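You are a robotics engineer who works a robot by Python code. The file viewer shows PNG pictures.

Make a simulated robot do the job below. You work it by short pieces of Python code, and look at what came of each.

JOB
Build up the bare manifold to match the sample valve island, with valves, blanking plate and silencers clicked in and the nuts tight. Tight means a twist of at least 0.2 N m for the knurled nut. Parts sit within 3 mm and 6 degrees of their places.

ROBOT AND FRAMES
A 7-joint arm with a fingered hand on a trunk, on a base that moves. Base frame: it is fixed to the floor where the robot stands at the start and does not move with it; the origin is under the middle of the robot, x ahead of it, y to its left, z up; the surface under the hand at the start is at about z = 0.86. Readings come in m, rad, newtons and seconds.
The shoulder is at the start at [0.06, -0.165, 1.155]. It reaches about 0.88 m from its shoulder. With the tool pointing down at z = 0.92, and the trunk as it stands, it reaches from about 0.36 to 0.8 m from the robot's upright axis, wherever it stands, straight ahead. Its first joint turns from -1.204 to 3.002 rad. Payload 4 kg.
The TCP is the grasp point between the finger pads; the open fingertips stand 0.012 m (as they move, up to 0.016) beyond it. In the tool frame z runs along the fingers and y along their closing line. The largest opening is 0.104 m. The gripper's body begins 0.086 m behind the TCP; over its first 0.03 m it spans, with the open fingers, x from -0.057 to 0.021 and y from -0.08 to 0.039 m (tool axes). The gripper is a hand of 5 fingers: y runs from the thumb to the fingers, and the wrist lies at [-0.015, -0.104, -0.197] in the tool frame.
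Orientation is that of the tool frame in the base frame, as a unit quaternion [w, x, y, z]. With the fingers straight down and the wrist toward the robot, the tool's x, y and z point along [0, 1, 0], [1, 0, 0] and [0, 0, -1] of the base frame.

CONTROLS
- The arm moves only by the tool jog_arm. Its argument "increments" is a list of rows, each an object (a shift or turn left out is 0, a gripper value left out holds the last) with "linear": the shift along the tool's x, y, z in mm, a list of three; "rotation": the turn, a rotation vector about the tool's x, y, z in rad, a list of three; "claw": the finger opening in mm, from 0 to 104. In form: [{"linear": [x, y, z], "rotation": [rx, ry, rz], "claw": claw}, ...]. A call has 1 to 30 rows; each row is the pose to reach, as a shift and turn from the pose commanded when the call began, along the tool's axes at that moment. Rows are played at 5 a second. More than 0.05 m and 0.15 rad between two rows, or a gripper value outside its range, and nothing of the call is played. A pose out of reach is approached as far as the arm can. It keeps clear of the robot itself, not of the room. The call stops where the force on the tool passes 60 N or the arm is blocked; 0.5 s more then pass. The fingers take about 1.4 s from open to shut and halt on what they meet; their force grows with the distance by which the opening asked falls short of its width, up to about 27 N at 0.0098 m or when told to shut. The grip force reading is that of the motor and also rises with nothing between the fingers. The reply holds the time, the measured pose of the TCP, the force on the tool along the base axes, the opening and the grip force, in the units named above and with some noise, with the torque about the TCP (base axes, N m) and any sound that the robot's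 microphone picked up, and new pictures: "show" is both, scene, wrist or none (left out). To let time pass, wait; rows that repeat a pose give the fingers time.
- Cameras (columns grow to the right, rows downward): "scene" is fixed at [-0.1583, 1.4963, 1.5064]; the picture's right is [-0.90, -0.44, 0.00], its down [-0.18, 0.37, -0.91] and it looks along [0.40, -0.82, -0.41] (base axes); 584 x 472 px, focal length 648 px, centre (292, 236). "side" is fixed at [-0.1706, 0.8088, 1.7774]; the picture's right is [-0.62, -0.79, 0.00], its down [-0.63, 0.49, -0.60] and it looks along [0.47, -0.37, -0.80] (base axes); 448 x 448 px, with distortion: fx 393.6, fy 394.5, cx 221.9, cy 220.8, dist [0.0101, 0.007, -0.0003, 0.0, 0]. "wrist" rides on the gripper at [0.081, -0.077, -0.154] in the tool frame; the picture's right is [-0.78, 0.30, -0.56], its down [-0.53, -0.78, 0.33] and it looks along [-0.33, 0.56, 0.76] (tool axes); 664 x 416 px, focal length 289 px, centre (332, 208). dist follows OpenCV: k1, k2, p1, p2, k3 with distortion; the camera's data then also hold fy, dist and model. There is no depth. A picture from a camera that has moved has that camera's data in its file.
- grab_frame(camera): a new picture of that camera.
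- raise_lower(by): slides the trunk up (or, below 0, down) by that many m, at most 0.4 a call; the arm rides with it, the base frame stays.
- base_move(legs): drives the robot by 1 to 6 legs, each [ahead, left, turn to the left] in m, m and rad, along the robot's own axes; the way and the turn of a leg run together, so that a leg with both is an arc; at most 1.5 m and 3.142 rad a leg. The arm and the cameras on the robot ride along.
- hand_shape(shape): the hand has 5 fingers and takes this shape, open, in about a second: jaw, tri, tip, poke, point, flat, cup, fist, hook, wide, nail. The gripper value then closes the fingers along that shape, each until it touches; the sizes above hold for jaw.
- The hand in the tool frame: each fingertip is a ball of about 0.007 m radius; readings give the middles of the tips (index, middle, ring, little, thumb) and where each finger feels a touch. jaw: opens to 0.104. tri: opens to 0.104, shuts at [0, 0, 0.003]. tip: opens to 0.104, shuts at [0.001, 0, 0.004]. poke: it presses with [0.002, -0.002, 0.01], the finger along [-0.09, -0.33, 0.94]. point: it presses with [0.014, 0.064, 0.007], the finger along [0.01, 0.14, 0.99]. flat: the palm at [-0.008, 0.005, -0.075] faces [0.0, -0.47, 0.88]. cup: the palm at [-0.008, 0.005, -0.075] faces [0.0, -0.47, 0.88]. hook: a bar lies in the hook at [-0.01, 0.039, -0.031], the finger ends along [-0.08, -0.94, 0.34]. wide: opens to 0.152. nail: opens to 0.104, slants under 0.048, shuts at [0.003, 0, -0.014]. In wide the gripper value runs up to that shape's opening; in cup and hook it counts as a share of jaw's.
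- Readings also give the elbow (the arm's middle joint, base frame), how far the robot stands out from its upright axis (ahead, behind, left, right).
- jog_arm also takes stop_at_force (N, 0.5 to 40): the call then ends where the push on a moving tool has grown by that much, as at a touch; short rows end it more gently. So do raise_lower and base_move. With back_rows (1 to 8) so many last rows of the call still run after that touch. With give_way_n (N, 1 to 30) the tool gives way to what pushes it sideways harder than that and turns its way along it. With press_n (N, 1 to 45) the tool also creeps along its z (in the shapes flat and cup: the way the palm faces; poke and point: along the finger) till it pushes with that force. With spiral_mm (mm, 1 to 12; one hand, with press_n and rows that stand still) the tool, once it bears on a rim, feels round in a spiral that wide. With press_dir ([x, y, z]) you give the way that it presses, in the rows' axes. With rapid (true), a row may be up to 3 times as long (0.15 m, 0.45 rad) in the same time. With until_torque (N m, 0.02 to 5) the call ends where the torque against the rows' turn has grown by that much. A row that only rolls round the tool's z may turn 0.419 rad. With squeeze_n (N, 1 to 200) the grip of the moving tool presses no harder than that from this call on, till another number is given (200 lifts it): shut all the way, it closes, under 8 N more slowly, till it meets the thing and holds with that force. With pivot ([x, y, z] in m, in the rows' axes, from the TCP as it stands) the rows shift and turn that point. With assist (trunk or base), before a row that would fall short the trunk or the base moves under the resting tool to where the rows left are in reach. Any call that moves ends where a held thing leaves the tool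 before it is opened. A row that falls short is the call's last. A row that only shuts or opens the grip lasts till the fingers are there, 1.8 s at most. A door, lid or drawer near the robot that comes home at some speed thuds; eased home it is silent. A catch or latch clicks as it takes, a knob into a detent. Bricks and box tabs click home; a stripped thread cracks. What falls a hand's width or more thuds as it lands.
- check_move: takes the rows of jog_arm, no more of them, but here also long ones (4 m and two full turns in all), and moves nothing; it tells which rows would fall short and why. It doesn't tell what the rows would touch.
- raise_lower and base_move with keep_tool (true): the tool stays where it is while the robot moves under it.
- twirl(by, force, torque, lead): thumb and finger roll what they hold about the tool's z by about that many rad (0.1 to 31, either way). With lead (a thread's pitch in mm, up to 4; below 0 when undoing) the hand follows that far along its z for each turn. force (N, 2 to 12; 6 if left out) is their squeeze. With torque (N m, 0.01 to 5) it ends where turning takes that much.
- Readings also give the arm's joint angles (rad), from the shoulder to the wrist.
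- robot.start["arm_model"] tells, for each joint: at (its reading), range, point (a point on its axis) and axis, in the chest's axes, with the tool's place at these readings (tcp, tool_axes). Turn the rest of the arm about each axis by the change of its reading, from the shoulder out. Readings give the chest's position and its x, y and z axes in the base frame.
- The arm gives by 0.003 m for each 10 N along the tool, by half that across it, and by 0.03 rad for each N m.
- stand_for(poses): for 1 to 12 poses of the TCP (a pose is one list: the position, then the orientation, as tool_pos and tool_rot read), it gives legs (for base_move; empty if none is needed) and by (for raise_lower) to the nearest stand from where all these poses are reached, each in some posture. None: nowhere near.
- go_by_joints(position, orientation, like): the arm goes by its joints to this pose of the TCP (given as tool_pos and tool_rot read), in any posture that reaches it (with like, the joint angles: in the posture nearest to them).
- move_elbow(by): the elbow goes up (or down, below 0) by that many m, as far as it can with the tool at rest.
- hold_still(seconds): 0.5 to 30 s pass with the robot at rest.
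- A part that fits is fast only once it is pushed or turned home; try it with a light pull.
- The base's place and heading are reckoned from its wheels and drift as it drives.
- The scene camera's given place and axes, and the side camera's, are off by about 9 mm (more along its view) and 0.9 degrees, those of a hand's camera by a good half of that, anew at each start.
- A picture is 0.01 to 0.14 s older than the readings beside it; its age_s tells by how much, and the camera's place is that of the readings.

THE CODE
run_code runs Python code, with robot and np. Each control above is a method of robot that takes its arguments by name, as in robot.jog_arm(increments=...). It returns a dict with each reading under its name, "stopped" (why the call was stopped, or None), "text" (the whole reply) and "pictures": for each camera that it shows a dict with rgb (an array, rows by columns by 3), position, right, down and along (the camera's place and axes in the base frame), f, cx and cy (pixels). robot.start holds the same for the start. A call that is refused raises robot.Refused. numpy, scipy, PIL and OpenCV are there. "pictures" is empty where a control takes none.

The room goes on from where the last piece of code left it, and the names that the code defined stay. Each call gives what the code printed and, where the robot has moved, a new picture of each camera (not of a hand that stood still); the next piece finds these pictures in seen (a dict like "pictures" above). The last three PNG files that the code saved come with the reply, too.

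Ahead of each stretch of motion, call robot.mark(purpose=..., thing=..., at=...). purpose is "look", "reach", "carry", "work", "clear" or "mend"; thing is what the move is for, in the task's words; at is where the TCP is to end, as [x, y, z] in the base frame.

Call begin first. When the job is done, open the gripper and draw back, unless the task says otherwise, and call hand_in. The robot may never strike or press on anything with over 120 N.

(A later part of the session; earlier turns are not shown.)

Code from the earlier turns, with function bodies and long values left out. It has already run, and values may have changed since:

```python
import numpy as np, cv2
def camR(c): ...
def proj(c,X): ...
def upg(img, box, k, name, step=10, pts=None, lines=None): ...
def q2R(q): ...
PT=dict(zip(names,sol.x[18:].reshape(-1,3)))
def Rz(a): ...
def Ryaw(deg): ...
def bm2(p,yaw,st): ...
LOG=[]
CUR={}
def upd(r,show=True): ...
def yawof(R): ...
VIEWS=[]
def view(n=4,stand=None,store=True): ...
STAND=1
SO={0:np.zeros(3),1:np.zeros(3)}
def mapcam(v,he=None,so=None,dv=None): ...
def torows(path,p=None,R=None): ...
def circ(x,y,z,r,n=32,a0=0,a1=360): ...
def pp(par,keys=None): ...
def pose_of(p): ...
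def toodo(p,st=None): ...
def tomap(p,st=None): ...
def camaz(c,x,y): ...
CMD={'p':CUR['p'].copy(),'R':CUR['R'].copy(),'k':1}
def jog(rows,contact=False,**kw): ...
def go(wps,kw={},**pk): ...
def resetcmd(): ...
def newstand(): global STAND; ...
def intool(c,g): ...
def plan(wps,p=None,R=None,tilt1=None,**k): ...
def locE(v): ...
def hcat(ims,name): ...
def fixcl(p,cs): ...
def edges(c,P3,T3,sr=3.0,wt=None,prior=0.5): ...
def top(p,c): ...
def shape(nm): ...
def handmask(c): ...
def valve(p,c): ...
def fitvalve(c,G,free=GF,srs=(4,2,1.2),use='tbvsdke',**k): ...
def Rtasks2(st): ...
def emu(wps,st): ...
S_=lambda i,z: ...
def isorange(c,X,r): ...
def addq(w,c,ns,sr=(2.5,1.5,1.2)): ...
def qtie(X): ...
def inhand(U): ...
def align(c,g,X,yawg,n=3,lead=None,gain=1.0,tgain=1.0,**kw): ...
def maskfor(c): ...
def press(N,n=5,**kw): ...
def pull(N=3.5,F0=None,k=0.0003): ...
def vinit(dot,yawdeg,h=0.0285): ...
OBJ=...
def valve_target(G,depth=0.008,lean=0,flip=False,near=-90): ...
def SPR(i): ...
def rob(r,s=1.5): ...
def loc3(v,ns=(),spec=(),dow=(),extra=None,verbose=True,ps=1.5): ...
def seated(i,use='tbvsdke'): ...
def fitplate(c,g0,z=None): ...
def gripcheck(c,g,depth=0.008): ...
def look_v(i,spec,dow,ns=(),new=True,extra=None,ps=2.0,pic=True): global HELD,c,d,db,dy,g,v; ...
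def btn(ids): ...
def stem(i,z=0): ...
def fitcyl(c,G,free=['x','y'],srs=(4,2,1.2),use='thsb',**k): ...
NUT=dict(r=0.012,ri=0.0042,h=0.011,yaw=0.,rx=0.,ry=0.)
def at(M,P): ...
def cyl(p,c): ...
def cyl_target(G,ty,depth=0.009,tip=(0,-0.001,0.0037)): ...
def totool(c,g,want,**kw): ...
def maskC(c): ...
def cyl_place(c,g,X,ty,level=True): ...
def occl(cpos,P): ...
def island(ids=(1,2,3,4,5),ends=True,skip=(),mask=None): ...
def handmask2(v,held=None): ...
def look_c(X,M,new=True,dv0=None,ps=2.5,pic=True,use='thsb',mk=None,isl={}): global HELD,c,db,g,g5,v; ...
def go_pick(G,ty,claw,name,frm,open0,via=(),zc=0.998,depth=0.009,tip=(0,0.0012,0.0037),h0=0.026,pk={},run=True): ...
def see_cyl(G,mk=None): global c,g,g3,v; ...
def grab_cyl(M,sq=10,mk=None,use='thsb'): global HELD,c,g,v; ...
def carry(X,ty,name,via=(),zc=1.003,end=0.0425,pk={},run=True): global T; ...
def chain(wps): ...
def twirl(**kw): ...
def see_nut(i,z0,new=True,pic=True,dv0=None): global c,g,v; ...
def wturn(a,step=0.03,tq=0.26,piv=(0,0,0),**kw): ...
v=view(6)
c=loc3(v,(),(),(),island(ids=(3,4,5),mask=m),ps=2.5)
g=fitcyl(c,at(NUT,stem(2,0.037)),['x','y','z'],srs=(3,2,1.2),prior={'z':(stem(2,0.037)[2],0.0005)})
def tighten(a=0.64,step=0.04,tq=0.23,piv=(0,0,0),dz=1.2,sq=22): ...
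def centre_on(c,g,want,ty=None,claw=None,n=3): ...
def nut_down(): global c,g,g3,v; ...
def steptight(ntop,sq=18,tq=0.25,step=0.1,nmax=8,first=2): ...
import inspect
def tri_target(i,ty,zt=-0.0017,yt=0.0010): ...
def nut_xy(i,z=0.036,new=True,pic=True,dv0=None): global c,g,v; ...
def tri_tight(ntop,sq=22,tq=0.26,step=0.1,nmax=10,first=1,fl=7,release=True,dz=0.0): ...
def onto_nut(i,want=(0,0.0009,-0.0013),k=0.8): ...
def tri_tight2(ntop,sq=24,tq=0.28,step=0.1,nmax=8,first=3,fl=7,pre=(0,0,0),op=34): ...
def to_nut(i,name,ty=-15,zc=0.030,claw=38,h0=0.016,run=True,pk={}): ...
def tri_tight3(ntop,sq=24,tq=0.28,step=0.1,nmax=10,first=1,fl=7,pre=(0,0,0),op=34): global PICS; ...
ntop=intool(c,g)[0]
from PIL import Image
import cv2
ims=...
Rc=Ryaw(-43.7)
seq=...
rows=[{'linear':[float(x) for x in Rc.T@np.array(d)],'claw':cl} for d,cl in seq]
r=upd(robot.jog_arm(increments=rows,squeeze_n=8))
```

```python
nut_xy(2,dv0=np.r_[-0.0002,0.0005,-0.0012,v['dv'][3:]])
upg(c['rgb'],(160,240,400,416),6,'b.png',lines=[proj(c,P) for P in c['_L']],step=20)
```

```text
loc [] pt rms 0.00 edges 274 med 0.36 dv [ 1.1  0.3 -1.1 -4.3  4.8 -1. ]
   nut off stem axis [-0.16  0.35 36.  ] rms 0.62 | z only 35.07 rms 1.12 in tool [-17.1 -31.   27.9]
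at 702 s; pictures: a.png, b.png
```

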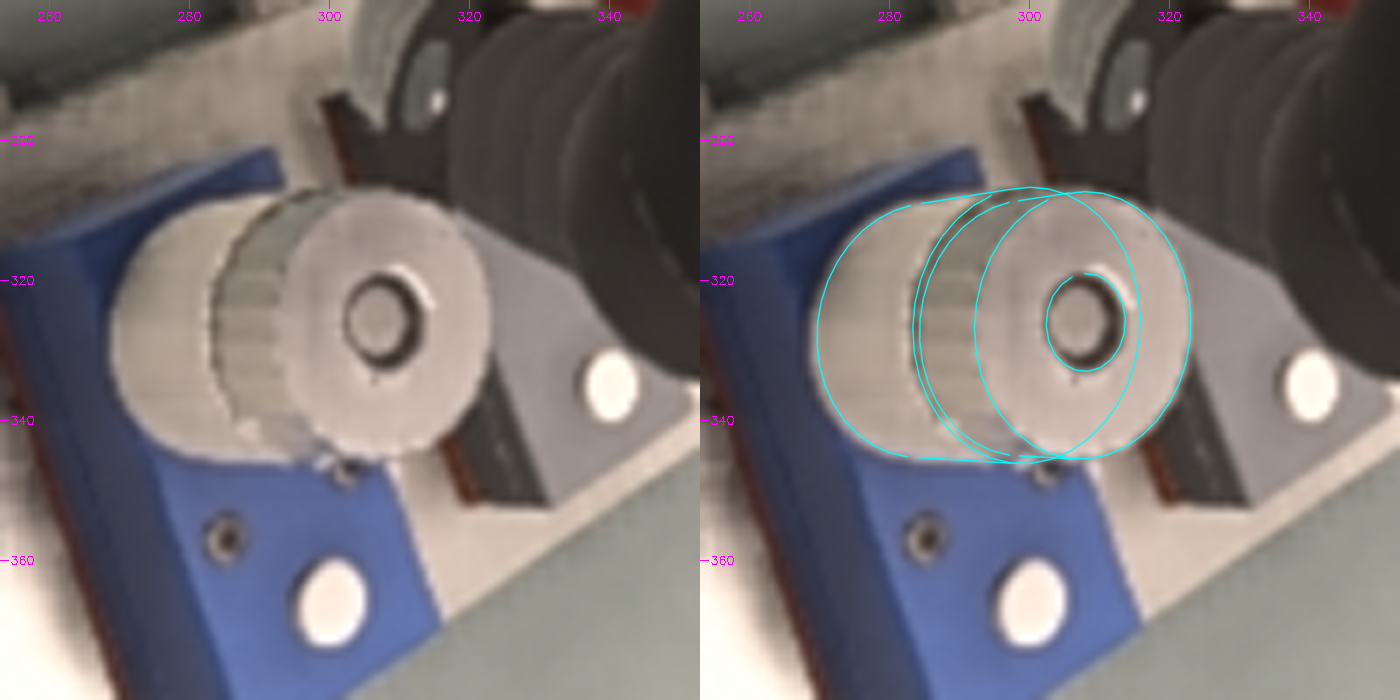

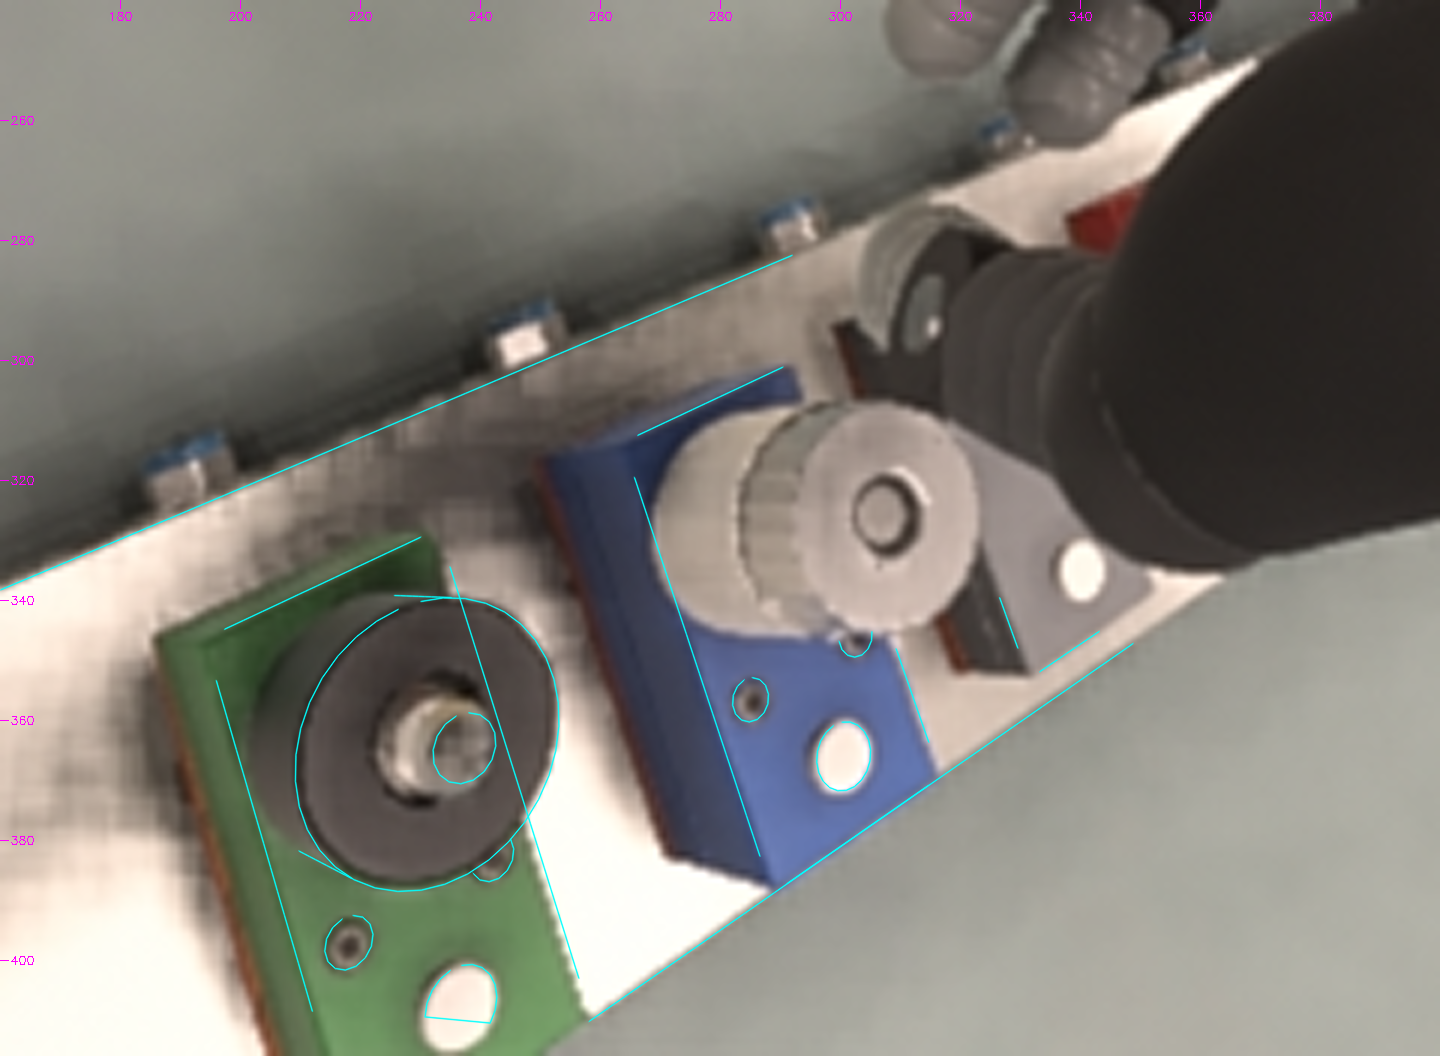

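```python
def nut_top(vv,i,S=300,half=0.015,fit=True):
    cc=mapcam(vv,dv=vv.get('dv'));g0=at(NUT,stem(i,0.036))
    cc['mask']=np.zeros(cc['avg'].shape[:2],bool)
    X0=stem(i,0.036)
    if fit:
        try: gg=fitcyl(cc,g0,['x','y'],srs=(3,2,1.2),use='th');X0=pose_of(gg)[:3]
        except Exception as e: print(e)
    a=np.linspace(half,-half,S);XX,YY=np.meshgrid(a,a,indexing='ij')
    P=np.c_[X0[0]+XX.ravel(),X0[1]+YY.ravel(),np.full(S*S,X0[2])];u=proj(cc,P).astype(np.float32)
    im=cv2.remap(cc['avg'].astype(np.float32),u[:,0].reshape(S,S),u[:,1].reshape(S,S),cv2.INTER_CUBIC)
    gr=im.mean(2);hp=gr-cv2.GaussianBlur(gr,(0,0),14)
    return np.clip(im,0,255).astype(np.uint8),np.clip(128+hp*9,0,255).astype(np.uint8)
n=len(VIEWS);print(n)
idx=list(range(n-18,n));tiles=[]
for k in idx:
    vv=VIEWS[k];cc=mapcam(vv,dv=vv.get('dv'));u=proj(cc,stem(2,0.036)[None])[0];print(k,np.round(vv['tp'],3),round(yawof(vv['tR'])),np.round(u))
    if 10<u[0]<650 and 10<u[1]<400:
        a,b=nut_top(vv,2);t=np.vstack([a,np.dstack([b]*3)]);cv2.putText(t,str(k),(5,25),0,0.8,(255,0,255),2);tiles.append(t)
tiles=tiles[-12:]
while len(tiles)%6: tiles.append(tiles[0]*0)
Image.fromarray(np.vstack([np.hstack(tiles[i:i+6]) for i in range(0,len(tiles),6)])).save('a.png')
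```

```text
168
150 [0.407 0.27  0.984] -15 [144. 238.]
151 [0.406 0.268 0.981] -15 [143. 232.]
152 [0.406 0.268 0.972] -15 [142. 228.]
153 [0.406 0.268 0.97 ] -15 [143. 227.]
154 [0.407 0.27  0.967] -15 [146. 227.]
155 [0.408 0.268 0.966] -15 [143. 230.]
156 [0.406 0.272 0.986] -15 [147. 237.]
157 [0.406 0.272 0.986] -15 [147. 237.]
158 [0.406 0.27  0.965] -15 [149. 225.]
159 [0.407 0.27  0.966] -48 [153. 356.]
160 [0.405 0.221 0.981] -16 [ 20. 209.]
161 [0.408 0.22  0.965] -16 [ -3. 201.]
162 [0.41  0.221 0.967] -62 [ 30. 552.]
163 [0.409 0.223 0.965] -96 [257. 631.]
164 [0.401 0.368 0.981] -15 [313. 267.]
165 [0.402 0.369 0.965] -15 [326. 266.]
166 [0.428 0.361 0.968] -45 [326. 310.]
167 [0.436 0.36  0.996] -44 [308. 325.]
at 702 s; pictures: a.png
```

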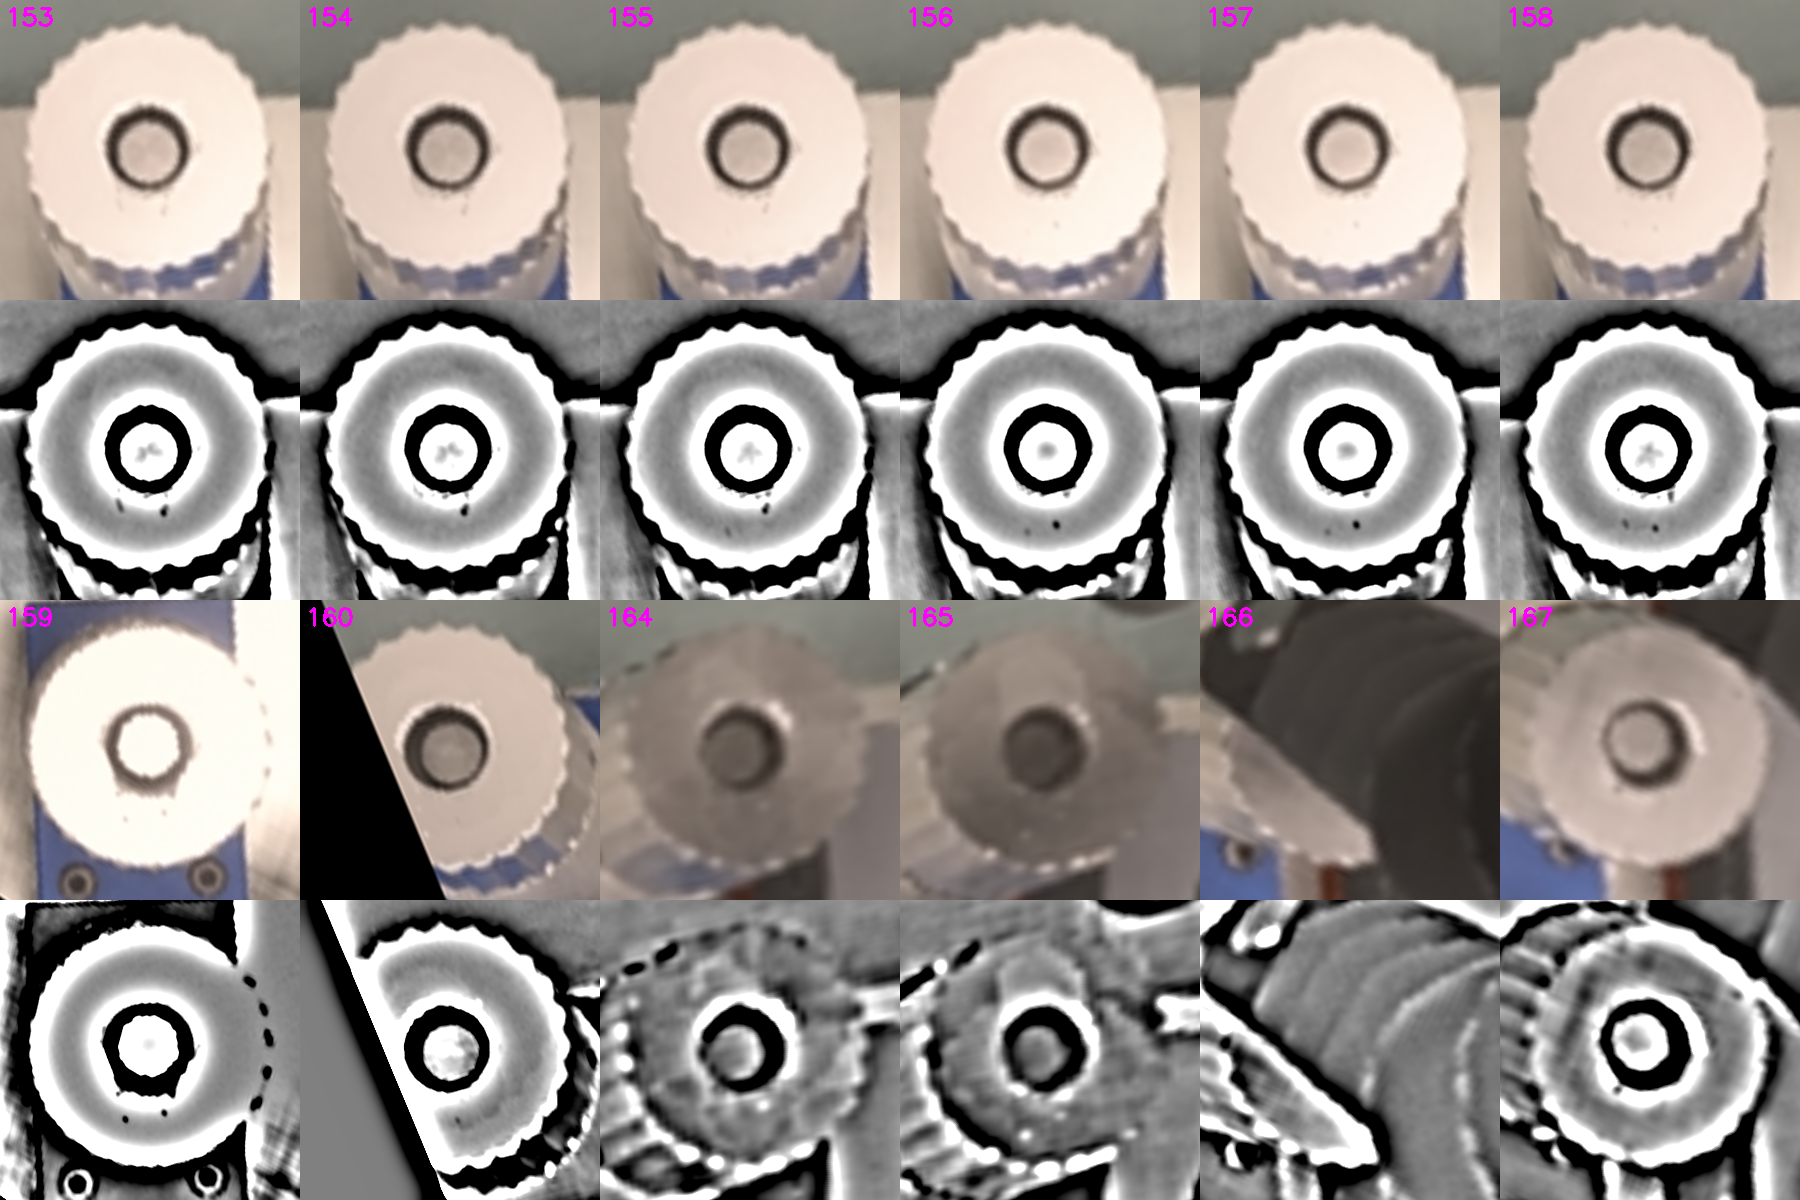

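```python
def asview(r,like):
    p=dict(r['pictures']['wrist']);p['avg']=p['rgb'].astype(np.float32);p['R0']=camR(p);p['p0']=p['position'].copy();p['stand']=STAND;p['obs']={}
    p['tp']=np.array(r['tool_pos']);p['tR']=q2R(r['tool_rot']);p['tips']=np.array(r['fingertips']);p['w']=r['width'];p['dv']=like['dv'].copy();return p
def side_unwrap(vv,i,N=720):
    cc=mapcam(vv,dv=vv.get('dv'));g0=at(NUT,stem(i,0.036));cc['mask']=maskC(cc)
    gg=fitcyl(cc,g0,['x','y'],srs=(4,3,2,1.2),use='th');X0=pose_of(gg)[:3]
    az=np.radians(np.arange(N)*360/N);zs=np.linspace(0.002,-0.014,48)
    P=np.array([[X0[0]+0.012*np.cos(a),X0[1]+0.012*np.sin(a),X0[2]+z] for z in zs for a in az]);u=proj(cc,P).astype(np.float32)
    im=cv2.remap(cc['avg'].astype(np.float32),u[:,0].reshape(48,N),u[:,1].reshape(48,N),cv2.INTER_CUBIC)
    return im,camaz(cc,X0[0],X0[1])
VV=[VIEWS[164],VIEWS[165]]+[asview(r,VIEWS[165]) for r in PICS[:5]]+[VIEWS[167],VIEWS[158],VIEWS[153]]
rows_=[]
for vv in VV:
    im,ca=side_unwrap(vv,2);gr=im.mean(2);hp=gr-cv2.GaussianBlur(gr,(0,0),sigmaX=12,sigmaY=0.1)
    prof=hp[14:36].mean(0);az=np.arange(720)/2;w=np.exp(-(((az-ca+180)%360-180)/25)**2)
    sp={k:np.sum(prof*w*np.exp(-1j*k*np.radians(az))) for k in(20,22,24,26,28,30)}
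    print(round(yawof(vv['tR']),1),'cam az %.0f'%ca,{k:round(abs(s)) for k,s in sp.items()},'phase deg (24) %.1f'%((-np.degrees(np.angle(sp[24]))/24)%15))
    rows_.append(np.vstack([np.clip(im,0,255),np.dstack([np.clip(128+hp*6,0,255)]*3),np.zeros((4,720,3))]))
Image.fromarray(cv2.resize(np.vstack(rows_).astype(np.uint8)[:,0:480],None,fx=3,fy=1.3)).save('a.png')
```

```text
-15.4 cam az 119 {20: 137, 22: 126, 24: 160, 26: 185, 28: 164, 30: 116} phase deg (24) 14.1
-15.4 cam az 118 {20: 148, 22: 170, 24: 169, 26: 144, 28: 105, 30: 69} phase deg (24) 12.8
-15.0 cam az 119 {20: 211, 22: 227, 24: 240, 26: 245, 28: 210, 30: 137} phase deg (24) 12.6
-20.5 cam az 113 {20: 134, 22: 161, 24: 194, 26: 217, 28: 196, 30: 136} phase deg (24) 12.8
-26.2 cam az 107 {20: 187, 22: 155, 24: 159, 26: 181, 28: 182, 30: 147} phase deg (24) 12.8
-32.0 cam az 102 {20: 250, 22: 218, 24: 212, 26: 207, 28: 163, 30: 97} phase deg (24) 13.2
-37.2 cam az 96 {20: 186, 22: 199, 24: 224, 26: 240, 28: 193, 30: 105} phase deg (24) 11.3
-43.6 cam az 70 {20: 182, 22: 209, 24: 200, 26: 154, 28: 92, 30: 43} phase deg (24) 2.7
-15.0 cam az -173 {20: 146, 22: 181, 24: 153, 26: 128, 28: 130, 30: 145} phase deg (24) 3.5
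-15.0 cam az -170 {20: 258, 22: 153, 24: 144, 26: 254, 28: 271, 30: 207} phase deg (24) 12.1
at 702 s; pictures: a.png
```

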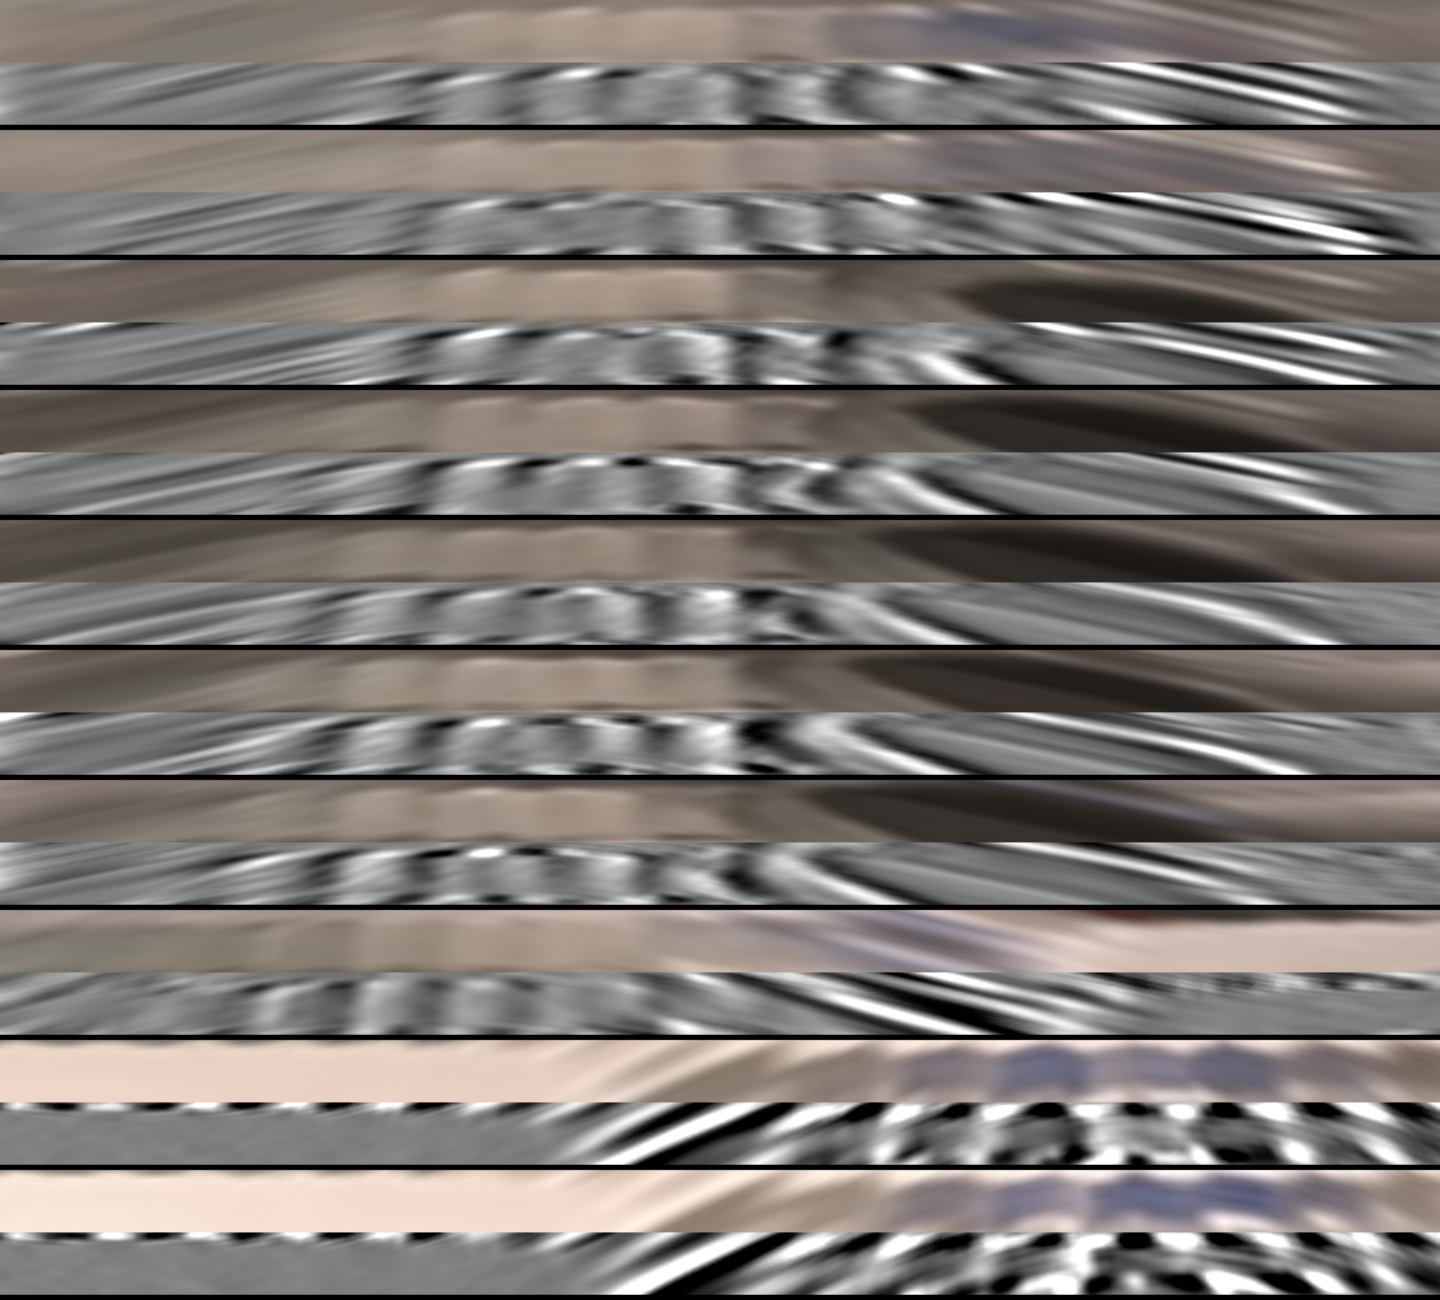

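```python
print({k:(np.round(PT[k],4)) for k in PT if k[0] in 'snh'})
print(OBJ.keys())
for nm,p in (('nB',(0.379,0.6846,0.872)),('s1',(0.4368,0.6677,0.905)),('s2',(0.4345,0.7277,0.905))):
    for y in (-15,15,45,75,-45):
        print(nm,y,chain([(np.array([0.42,0.55,1.0]),(y-43)/2),(np.r_[p[:2],0.98],y),(np.array(p),y)]))
```

```text
{'hL': array([0.3863, 0.4632, 0.8966]), 'hR': array([0.3986, 0.1683, 0.8966]), 'nA': array([0.2658, 0.3884, 0.8725]), 'nC': array([ 0.5182, -0.2856,  0.8725]), 'nD': array([ 0.4572, -0.2853,  0.8725]), 'stR': array([0.5911, 0.032 , 0.9251]), 'stB': array([ 0.7034, -0.1204,  0.9251]), 'stGn': array([ 0.6526, -0.2007,  0.9251]), 'nB': array([0.3793, 0.6846, 0.8725]), 's1': array([0.4368, 0.6677, 0.9132]), 's2': array([0.4345, 0.7277, 0.9132])}
dict_keys(['R', 'B', 'G', 'P', 'nA', 'nC'])
nB -15 would fall short: row 1, 2, 3 (row 1: joint 2 at its end (1 is at the shoulder); short by 0.008 m and 0.017 rad; no clear posture reaches the last pose from here; it does with the base 0.141 m ahead and 0.141 to the left; with assist the robot looks for a place from which the rows are in reach)
nB 15 would fall short: row 2, 3 (row 2: joint 2 at its end (1 is at the shoulder); short by 0.107 m and 0.384 rad; no clear posture reaches the last pose from here; it does with the base 0.071 m ahead and 0.071 to the left; it does with the tool turned by [0.506, 0.14, 0.0] rad about the base axes; with assist the robot looks for a place from which the rows are in reach)
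nB 45 would fall short: row 2, 3 (row 2: joint 2 at its end (1 is at the shoulder); short by 0.034 m and 0.175 rad; no clear posture reaches the last pose from here; it does with the base 0.071 m ahead and 0.071 to the left; it does with the tool turned by [0.262, 0.0, 0.0] rad about the base axes; with assist the robot looks for a place from which the rows are in reach)
nB 75 would fall short: row 2, 3 (row 2: joint 2 at its end (1 is at the shoulder); short by 0.004 m and 0.017 rad; no clear posture reaches the last pose from here; it does with the base 0.1 m ahead and 0.0 to the left; it does with the tool turned by [0.244, -0.07, 0.0] rad about the base axes; with assist the robot looks for a place from which the rows are in reach)
nB -45 would fall short: row 1, 2, 3 (row 1: joint 2 at its end (1 is at the shoulder); short by 0.032 m and 0.0 rad; no clear posture reaches the last pose from here; it does with the base 0.0 m ahead and 0.2 to the left; with assist the robot looks for a place from which the rows are in reach)
s1 -15 would fall short: row 1, 2, 3 (row 1: joint 2 at its end (1 is at the shoulder); short by 0.008 m and 0.017 rad; no clear posture reaches the last pose from here; it does with the base 0.141 m ahead and 0.141 to the left; with assist the robot looks for a place from which the rows are in reach)
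s1 15 would fall short: row 2, 3 (row 2: joint 2 at its end (1 is at the shoulder); short by 0.083 m and 0.349 rad; no clear posture reaches the last pose from here; it does with the base 0.071 m ahead and 0.071 to the left; it does with the tool turned by [0.506, 0.14, 0.0] rad about the base axes; with assist the robot looks for a place from which the rows are in reach)
s1 45 would fall short: row 2, 3 (row 2: joint 2 at its end (1 is at the shoulder); short by 0.011 m and 0.07 rad; no clear posture reaches the last pose from here; it does with the base 0.1 m ahead and 0.0 to the left; it does with the tool turned by [0.262, 0.0, 0.0] rad about the base axes; with assist the robot looks for a place from which the rows are in reach)
s1 75 would fall short: row 2, 3 (row 2: joint 2, 7 at its end (1 is at the shoulder); short by 0.008 m and 0.07 rad; the last pose is in reach with the trunk moved by -0.1 m; with assist the robot looks for a place from which the rows are in reach)
s1 -45 would fall short: row 1, 2, 3 (row 1: joint 2 at its end (1 is at the shoulder); short by 0.032 m and 0.0 rad; no clear posture reaches the last pose from here; it does with the base 0.141 m ahead and 0.141 to the left; with assist the robot looks for a place from which the rows are in reach)
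s2 -15 would fall short: row 1, 2, 3 (row 1: joint 2 at its end (1 is at the shoulder); short by 0.008 m and 0.017 rad; no clear posture reaches the last pose from here; it does with the base 0.0 m ahead and 0.2 to the left; with assist the robot looks for a place from which the rows are in reach)
s2 15 would fall short: row 2, 3 (row 2: joint 2 at its end (1 is at the shoulder); short by 0.15 m and 0.419 rad; no clear posture reaches the last pose from here; it does with the base 0.141 m ahead and 0.141 to the left; with assist the robot looks for a place from which the rows are in reach)
s2 45 would fall short: row 2, 3 (row 2: joint 2 at its end (1 is at the shoulder); short by 0.096 m and 0.401 rad; no clear posture reaches the last pose from here; it does with the base 0.071 m ahead and 0.071 to the left; with assist the robot looks for a place from which the rows are in reach)
s2 75 would fall short: row 2, 3 (row 2: joint 2 at its end (1 is at the shoulder); short by 0.06 m and 0.349 rad; no clear posture reaches the last pose from here; it does with the base 0.071 m ahead and 0.071 to the left; with assist the robot looks for a place from which the rows are in reach)
s2 -45 would fall short: row 1, 2, 3 (row 1: joint 2 at its end (1 is at the shoulder); short by 0.032 m and 0.0 rad; no clear posture reaches the last pose from here; it does with the base 0.212 m ahead and 0.212 to the left; with assist the robot looks for a place from which the rows are in reach)
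at 702 s; pictures: scene, wrist, side
```

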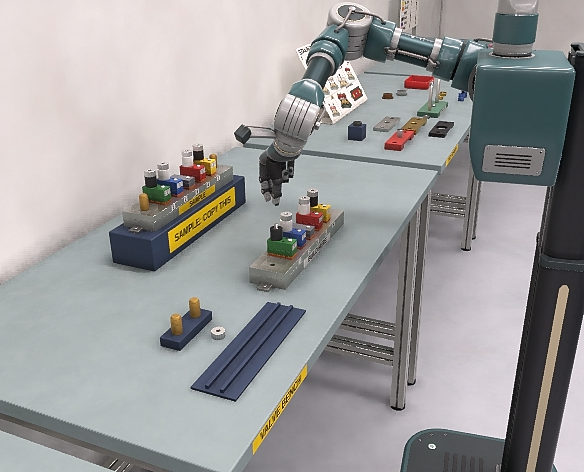

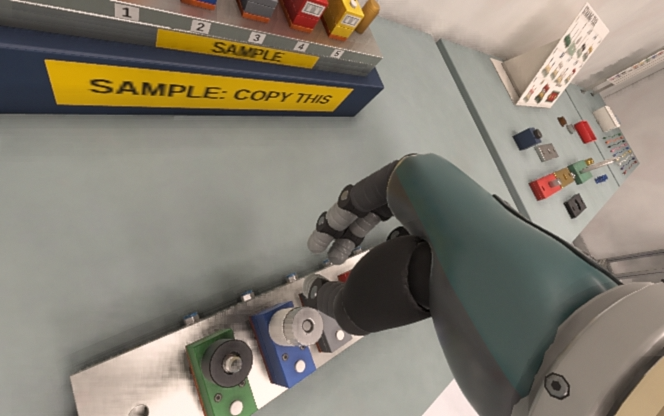

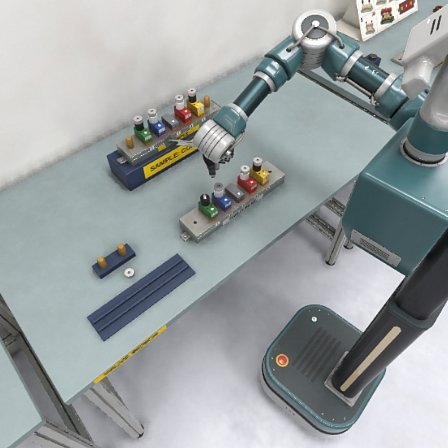

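```python
import itertools,time
TG={'nB':((0.379,0.6846,0.872),(-45,-60,-90)),'s1':((0.4368,0.6677,0.908),(-15,-60,-90,-120)),'s2':((0.4345,0.7277,0.908),(0,-30,-60)),
    'st1':((0.400,0.4156,0.966),(-15,-60)),'hL':((0.3863,0.4632,0.92),(-135,-160,-180)),'hR':((0.3986,0.1683,0.92),(0,-15,-40))}
t0=time.time()
for st in [(-0.047,0.40,10,1.225),(-0.047,0.45,10,1.225),(-0.047,0.50,10,1.225),(-0.047,0.55,10,1.225),(-0.047,0.60,10,1.225),(-0.047,0.45,25,1.225),(-0.047,0.50,25,1.225),(-0.047,0.55,0,1.225),(-0.047,0.60,0,1.225)]:
    print(st,' | '.join(k+' '+' '.join('%.2f'%bm2(p,y,st) for y in ys) for k,(p,ys) in TG.items()))
print(time.time()-t0)
```

```text
(-0.047, 0.4, 10, 1.225) nB 0.06 -0.01 -0.18 | s1 0.29 0.04 -0.24 -1.00 | s2 0.19 -0.01 -1.00 | st1 0.26 0.39 | hL 0.39 0.46 0.54 | hR 0.17 0.14 0.17
(-0.047, 0.45, 10, 1.225) nB 0.18 0.13 0.05 | s1 0.40 0.18 0.07 -0.01 | s2 0.35 0.17 -0.00 | st1 0.17 0.37 | hL 0.41 0.46 0.53 | hR 0.24 0.20 0.19
(-0.047, 0.5, 10, 1.225) nB 0.28 0.24 0.19 | s1 0.50 0.29 0.22 0.17 | s2 0.48 0.30 0.15 | st1 0.11 0.32 | hL 0.37 0.43 0.51 | hR 0.33 0.27 0.25
(-0.047, 0.55, 10, 1.225) nB 0.37 0.33 0.30 | s1 0.51 0.39 0.32 0.29 | s2 0.58 0.39 0.28 | st1 0.08 0.26 | hL 0.36 0.40 0.47 | hR 0.44 0.37 0.33
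(-0.047, 0.6, 10, 1.225) nB 0.41 0.38 0.39 | s1 0.52 0.41 0.37 0.33 | s2 0.55 0.48 0.38 | st1 0.07 0.22 | hL 0.35 0.38 0.44 | hR 0.57 0.49 0.43
(-0.047, 0.45, 25, 1.225) nB 0.38 0.35 0.32 | s1 0.50 0.38 0.32 0.27 | s2 0.58 0.41 0.28 | st1 0.03 0.25 | hL 0.38 0.45 0.54 | hR 0.19 0.14 0.11
(-0.047, 0.5, 25, 1.225) nB 0.39 0.39 0.37 | s1 0.48 0.37 0.34 0.32 | s2 0.57 0.45 0.38 | st1 -0.02 0.17 | hL 0.36 0.43 0.51 | hR 0.30 0.23 0.19
(-0.047, 0.55, 0, 1.225) nB 0.25 0.20 0.14 | s1 0.47 0.26 0.16 0.12 | s2 0.43 0.26 0.11 | st1 0.17 0.36 | hL 0.38 0.41 0.47 | hR 0.48 0.42 0.39
(-0.047, 0.6, 0, 1.225) nB 0.34 0.30 0.25 | s1 0.56 0.36 0.27 0.24 | s2 0.52 0.37 0.23 | st1 0.16 0.32 | hL 0.36 0.39 0.44 | hR 0.41 0.53 0.45
0.3327670097351074
at 702 s; pictures: none, as the robot has not moved
```

```python
prev=None
for L in LOG:
    b=L.get('robot x, y, heading')
    if b is not None and (prev is None or np.linalg.norm(np.array(b)-prev)>0.02): print(round(L['time'],1),b,L.get('chest position'));prev=np.array(b)
print(SO)
TG['st1']=((0.400,0.4156,0.966),(-15,-30,-45,-60,-90,-110))
for st in [(-0.047,0.55,10,1.225),(-0.07,0.55,10,1.225),(-0.07,0.57,10,1.225),(-0.09,0.57,10,1.225),(-0.09,0.55,10,1.225),(-0.07,0.57,10,1.18),(-0.07,0.57,10,1.27)]:
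    print(st,' | '.join(k+' '+' '.join('%.2f'%bm2(p,y,st) for y in ys) for k,(p,ys) in TG.items()))
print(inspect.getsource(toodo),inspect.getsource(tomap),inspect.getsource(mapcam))
```

```text
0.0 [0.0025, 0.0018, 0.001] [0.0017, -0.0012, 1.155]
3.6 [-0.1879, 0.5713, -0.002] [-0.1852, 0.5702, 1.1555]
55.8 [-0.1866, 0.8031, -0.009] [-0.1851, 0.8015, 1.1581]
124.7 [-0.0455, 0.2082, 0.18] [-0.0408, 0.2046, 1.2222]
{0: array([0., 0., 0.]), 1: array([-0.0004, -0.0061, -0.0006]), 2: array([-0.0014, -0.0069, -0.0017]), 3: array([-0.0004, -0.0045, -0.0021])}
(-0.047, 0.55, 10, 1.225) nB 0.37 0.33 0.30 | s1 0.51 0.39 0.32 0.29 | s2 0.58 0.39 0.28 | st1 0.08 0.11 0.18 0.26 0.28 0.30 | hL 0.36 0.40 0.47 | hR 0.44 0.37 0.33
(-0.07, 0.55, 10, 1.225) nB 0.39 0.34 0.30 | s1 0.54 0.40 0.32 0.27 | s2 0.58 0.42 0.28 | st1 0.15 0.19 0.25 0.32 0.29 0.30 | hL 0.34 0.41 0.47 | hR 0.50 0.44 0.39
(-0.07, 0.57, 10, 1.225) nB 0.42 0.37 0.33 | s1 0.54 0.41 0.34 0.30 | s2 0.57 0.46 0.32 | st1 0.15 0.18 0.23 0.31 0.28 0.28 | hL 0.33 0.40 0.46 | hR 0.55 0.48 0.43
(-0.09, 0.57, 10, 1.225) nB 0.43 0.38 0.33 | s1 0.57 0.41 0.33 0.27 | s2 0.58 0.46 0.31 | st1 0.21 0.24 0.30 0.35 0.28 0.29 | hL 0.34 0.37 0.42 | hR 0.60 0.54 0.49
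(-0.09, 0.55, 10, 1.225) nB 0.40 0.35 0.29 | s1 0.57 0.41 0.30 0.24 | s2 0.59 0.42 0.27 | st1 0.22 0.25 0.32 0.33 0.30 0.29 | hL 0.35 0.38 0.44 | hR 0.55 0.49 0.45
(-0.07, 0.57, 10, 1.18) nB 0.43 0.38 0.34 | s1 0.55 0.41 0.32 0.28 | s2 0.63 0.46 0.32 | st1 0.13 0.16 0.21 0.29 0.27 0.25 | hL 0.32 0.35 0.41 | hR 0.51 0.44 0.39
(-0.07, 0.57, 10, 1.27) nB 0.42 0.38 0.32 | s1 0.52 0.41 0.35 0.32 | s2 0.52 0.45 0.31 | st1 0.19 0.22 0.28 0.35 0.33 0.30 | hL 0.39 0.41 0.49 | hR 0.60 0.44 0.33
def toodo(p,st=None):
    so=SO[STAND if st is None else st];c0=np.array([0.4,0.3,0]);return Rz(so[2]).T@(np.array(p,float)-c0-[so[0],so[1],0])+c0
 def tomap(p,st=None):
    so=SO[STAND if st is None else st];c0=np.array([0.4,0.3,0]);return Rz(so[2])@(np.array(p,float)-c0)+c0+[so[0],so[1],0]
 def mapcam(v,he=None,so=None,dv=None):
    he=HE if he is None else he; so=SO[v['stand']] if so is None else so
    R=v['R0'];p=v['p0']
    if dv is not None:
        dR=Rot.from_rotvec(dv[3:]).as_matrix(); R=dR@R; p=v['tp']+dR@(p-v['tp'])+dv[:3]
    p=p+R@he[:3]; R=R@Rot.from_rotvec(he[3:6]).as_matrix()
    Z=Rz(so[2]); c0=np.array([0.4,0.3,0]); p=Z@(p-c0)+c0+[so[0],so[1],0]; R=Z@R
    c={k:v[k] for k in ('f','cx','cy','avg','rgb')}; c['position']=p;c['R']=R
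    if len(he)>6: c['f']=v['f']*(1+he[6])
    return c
at 702 s; pictures: none, as the robot has not moved
```

```python
b=np.array(CUR['robot x, y, heading']);d=np.array([-0.085,0.555])-b[:2];h=b[2]
leg=[float(d[0]*np.cos(h)+d[1]*np.sin(h)),float(-d[0]*np.sin(h)+d[1]*np.cos(h)),0.0];print(leg)
robot.mark(purpose="reach",thing="last knurled nut (on the bench by the silencer rack)",at=[0.379,0.689,0.872])
r=upd(robot.base_move(legs=[leg]));newstand()
r=shape('tip');resetcmd()
print(CUR['robot x, y, heading'],CUR['chest position'])
v=view();c=mapcam(v)
upg(c['rgb'],(0,0,664,416),2,'a.png',lines=[proj(c,l[0]) for l in cyl(at(NUT,PT['nB']),c)]+[proj(c,circ(*PT[k],0.008,16)[0]) for k in('s1','s2')]+[proj(c,l[0]) for l in island()(c)],step=40)
```

```text
[0.025102129260248178, 0.35103950362687364, 0.0]
t705.0 p [0.3998 0.7069 0.9965] yaw -43.6 tilt [0.11 0.05] F [0.0, 0.2, -0.8] T [0.03, -0.01, -0.04] w 0.0125 g 0.1 q [ 1.85  0.03 -1.96  1.66 -1.7   1.7  -0.62]  
t705.9 p [0.3982 0.7077 0.9962] yaw -43.6 tilt [0.11 0.05] F [0.3, -0.4, 1.2] T [0.02, -0.01, 0.01] w 0.0967 g 0.0 q [ 1.85  0.03 -1.96  1.66 -1.7   1.7  -0.62]  
   tips [[0.0015, 0.0575, 0.0031], [-0.0089, -0.0045, -0.044], [-0.0244, -0.0072, -0.0555], [-0.037, -0.0083, -0.062], [0.0003, -0.0591, 0.0019]]
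[-0.0845, 0.5572, 0.181] [-0.0787, 0.5539, 1.2251]
at 707 s; pictures: scene, wrist, side, a.png
```

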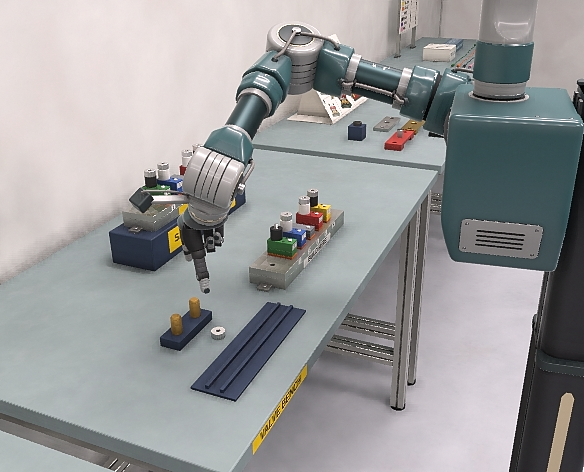

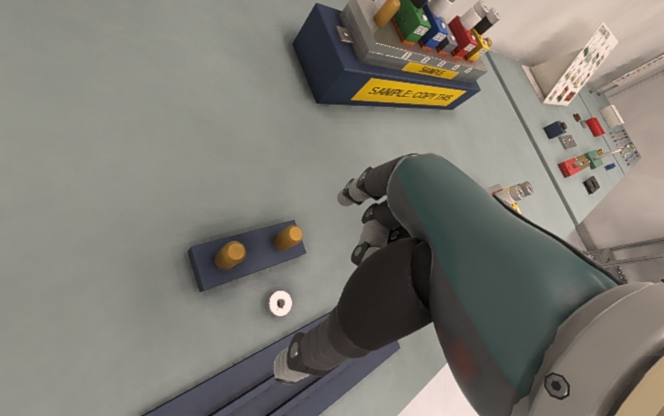

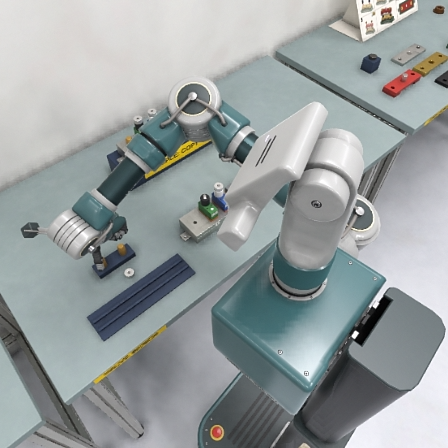

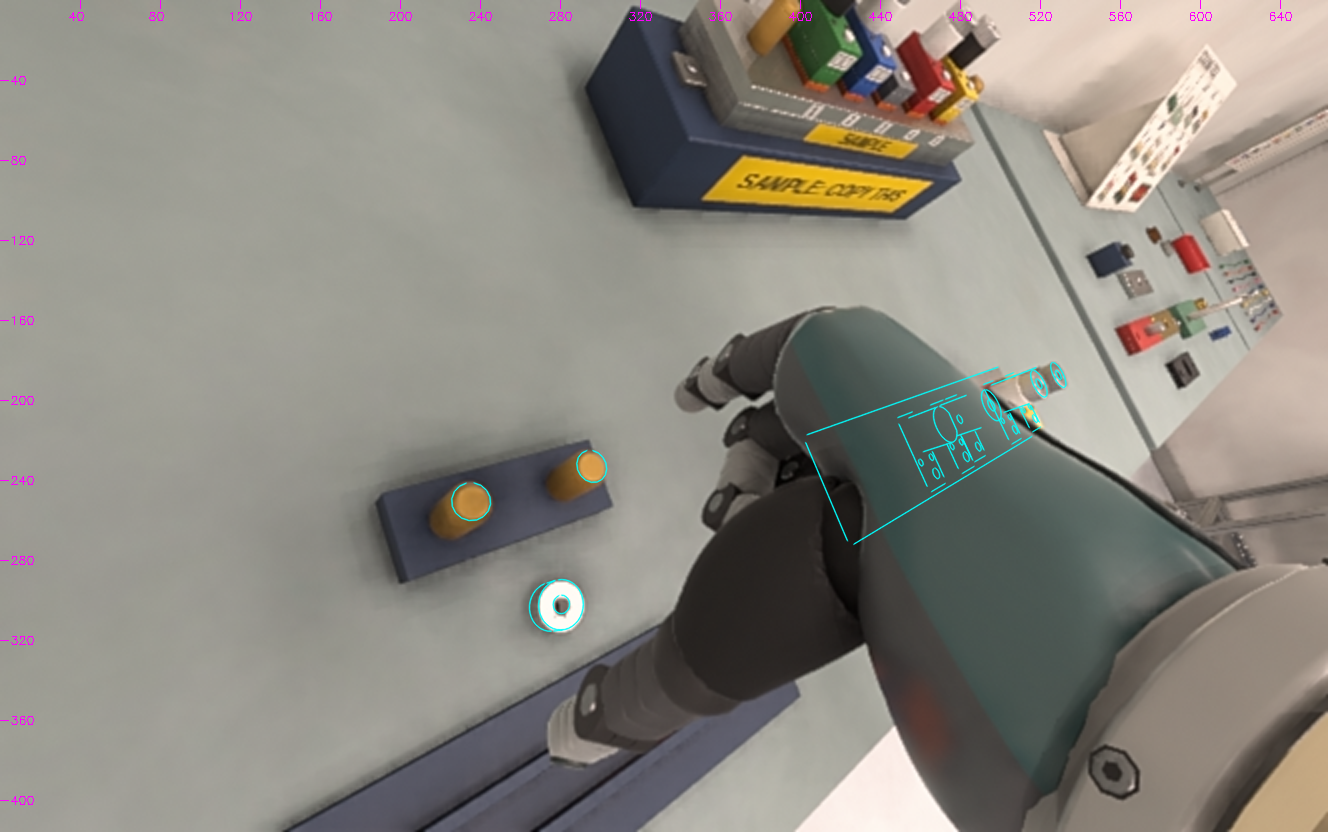

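```python
c['mask']=maskfor(c)
G=fitcyl(c,at(NUT,PT['nB']),['x','y'],srs=(4,3,2,1.2));pp(G,['x','y','z'])
VB0=v
ty=-55
T=cyl_target(G,ty,0.004,(0,0,0.0037));print(T)
wps=[(T+[0,0,0.06],ty,44),(T+[0,0,0.022],ty,40)]
path=plan(wps,p=CMD['p'],R=CMD['R'],acc=0.012);t=robot.check_move(increments=torows(path,CMD['p'],CMD['R']))['text'].split('\n')[0];print(len(path),t)
if 'every row' in t:
    r=go(wps,acc=0.012)
    see_cyl(G)
```

```text
{'x': 377.96, 'y': 684.55, 'z': 872.48} rms 0.29 n 82 {'x': 0.07, 'y': 0.07}
[0.3776 0.689  0.8722]
7 every row is in reach
t711.4 p [0.378  0.6894 0.8924] yaw -54.7 tilt [-0.18  0.18] F [-1.0, -0.3, -0.1] T [-0.04, 0.01, -0.01] w 0.0414 g 0.1 q [ 1.66 -0.01 -2.07  1.61 -1.75  1.66 -0.37]  {'turn': [3.84, -2.269]}
   err mm [ 0.4  0.4 -1.8]
{'x': 376.54, 'y': 683.49, 'z': 872.48} rms 0.40 n 81 {'x': 0.06, 'y': 0.06}
{'x': 376.61, 'y': 683.89, 'z': 873.19} rms 0.41 n 81 {'x': 0.09, 'y': 0.36, 'z': 0.63}
[[0.0, 0.0243, 0.0039], [-0.0085, -0.0036, -0.0482], [-0.0255, -0.0074, -0.0561], [-0.0363, -0.0083, -0.0617], [-0.0006, -0.0279, 0.0027]]
in tool [-0.7  1.4 21.3] [-0.4  1.1 20.6]
at 711 s; pictures: scene, wrist, side, a.png
```

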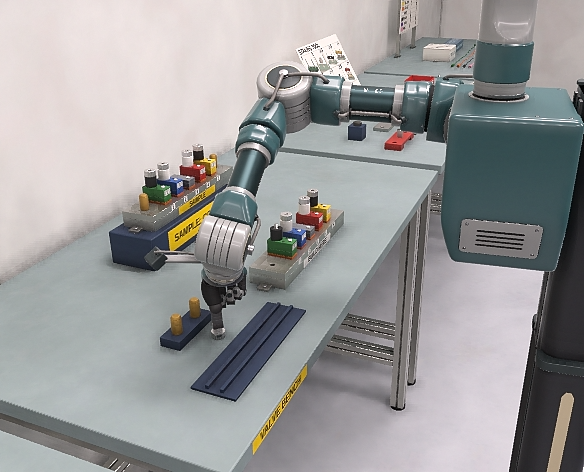

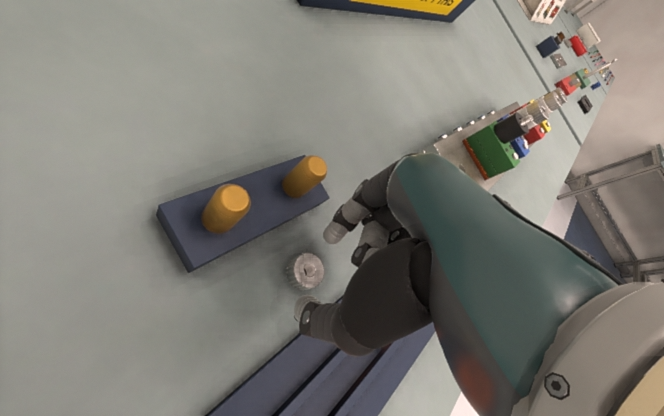

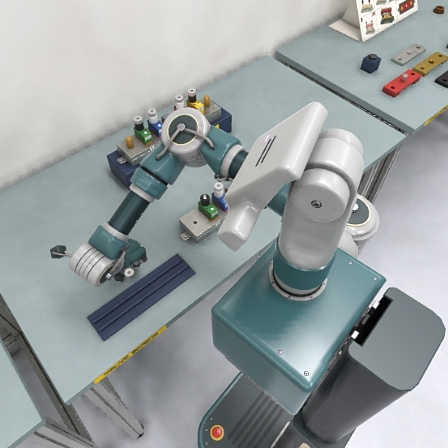

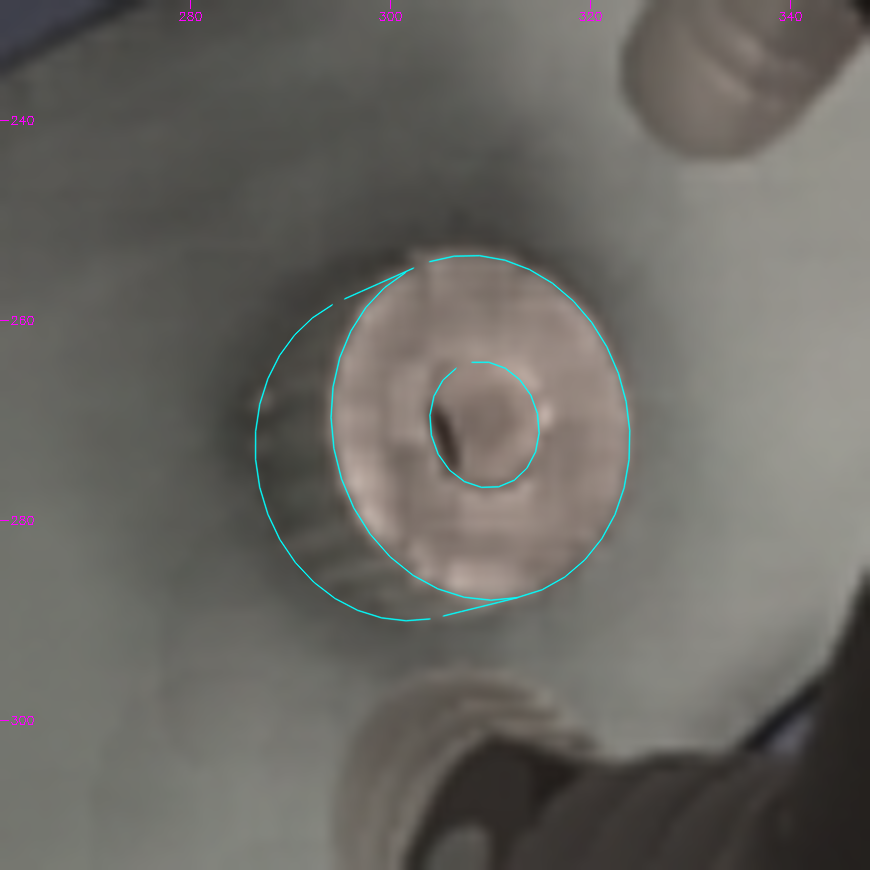

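```python
VB1=v
nut_down()
```

```text
t713.3 p [0.3788 0.6884 0.8717] yaw -54.7 tilt [-0.07  0.22] F [0.9, 0.8, 0.8] T [-0.01, -0.04, 0.03] w 0.0419 g 0.0 q [ 1.62 -0.02 -2.1   1.58 -1.78  1.64 -0.36] STOP:stopped in row 7: the force on the tool changed by as much as was asked; the commanded pose now lies on the row's line, as far along as the tool got {'touch': [[0.0026, 0.029, 0.013], None, None, None, None], 'turn': [3.665, -2.269]}
[ 0.  -0.7 -0.3] [ 1.7 -2.1 -3.6]
at 713 s; pictures: scene, wrist, side, a.png
```

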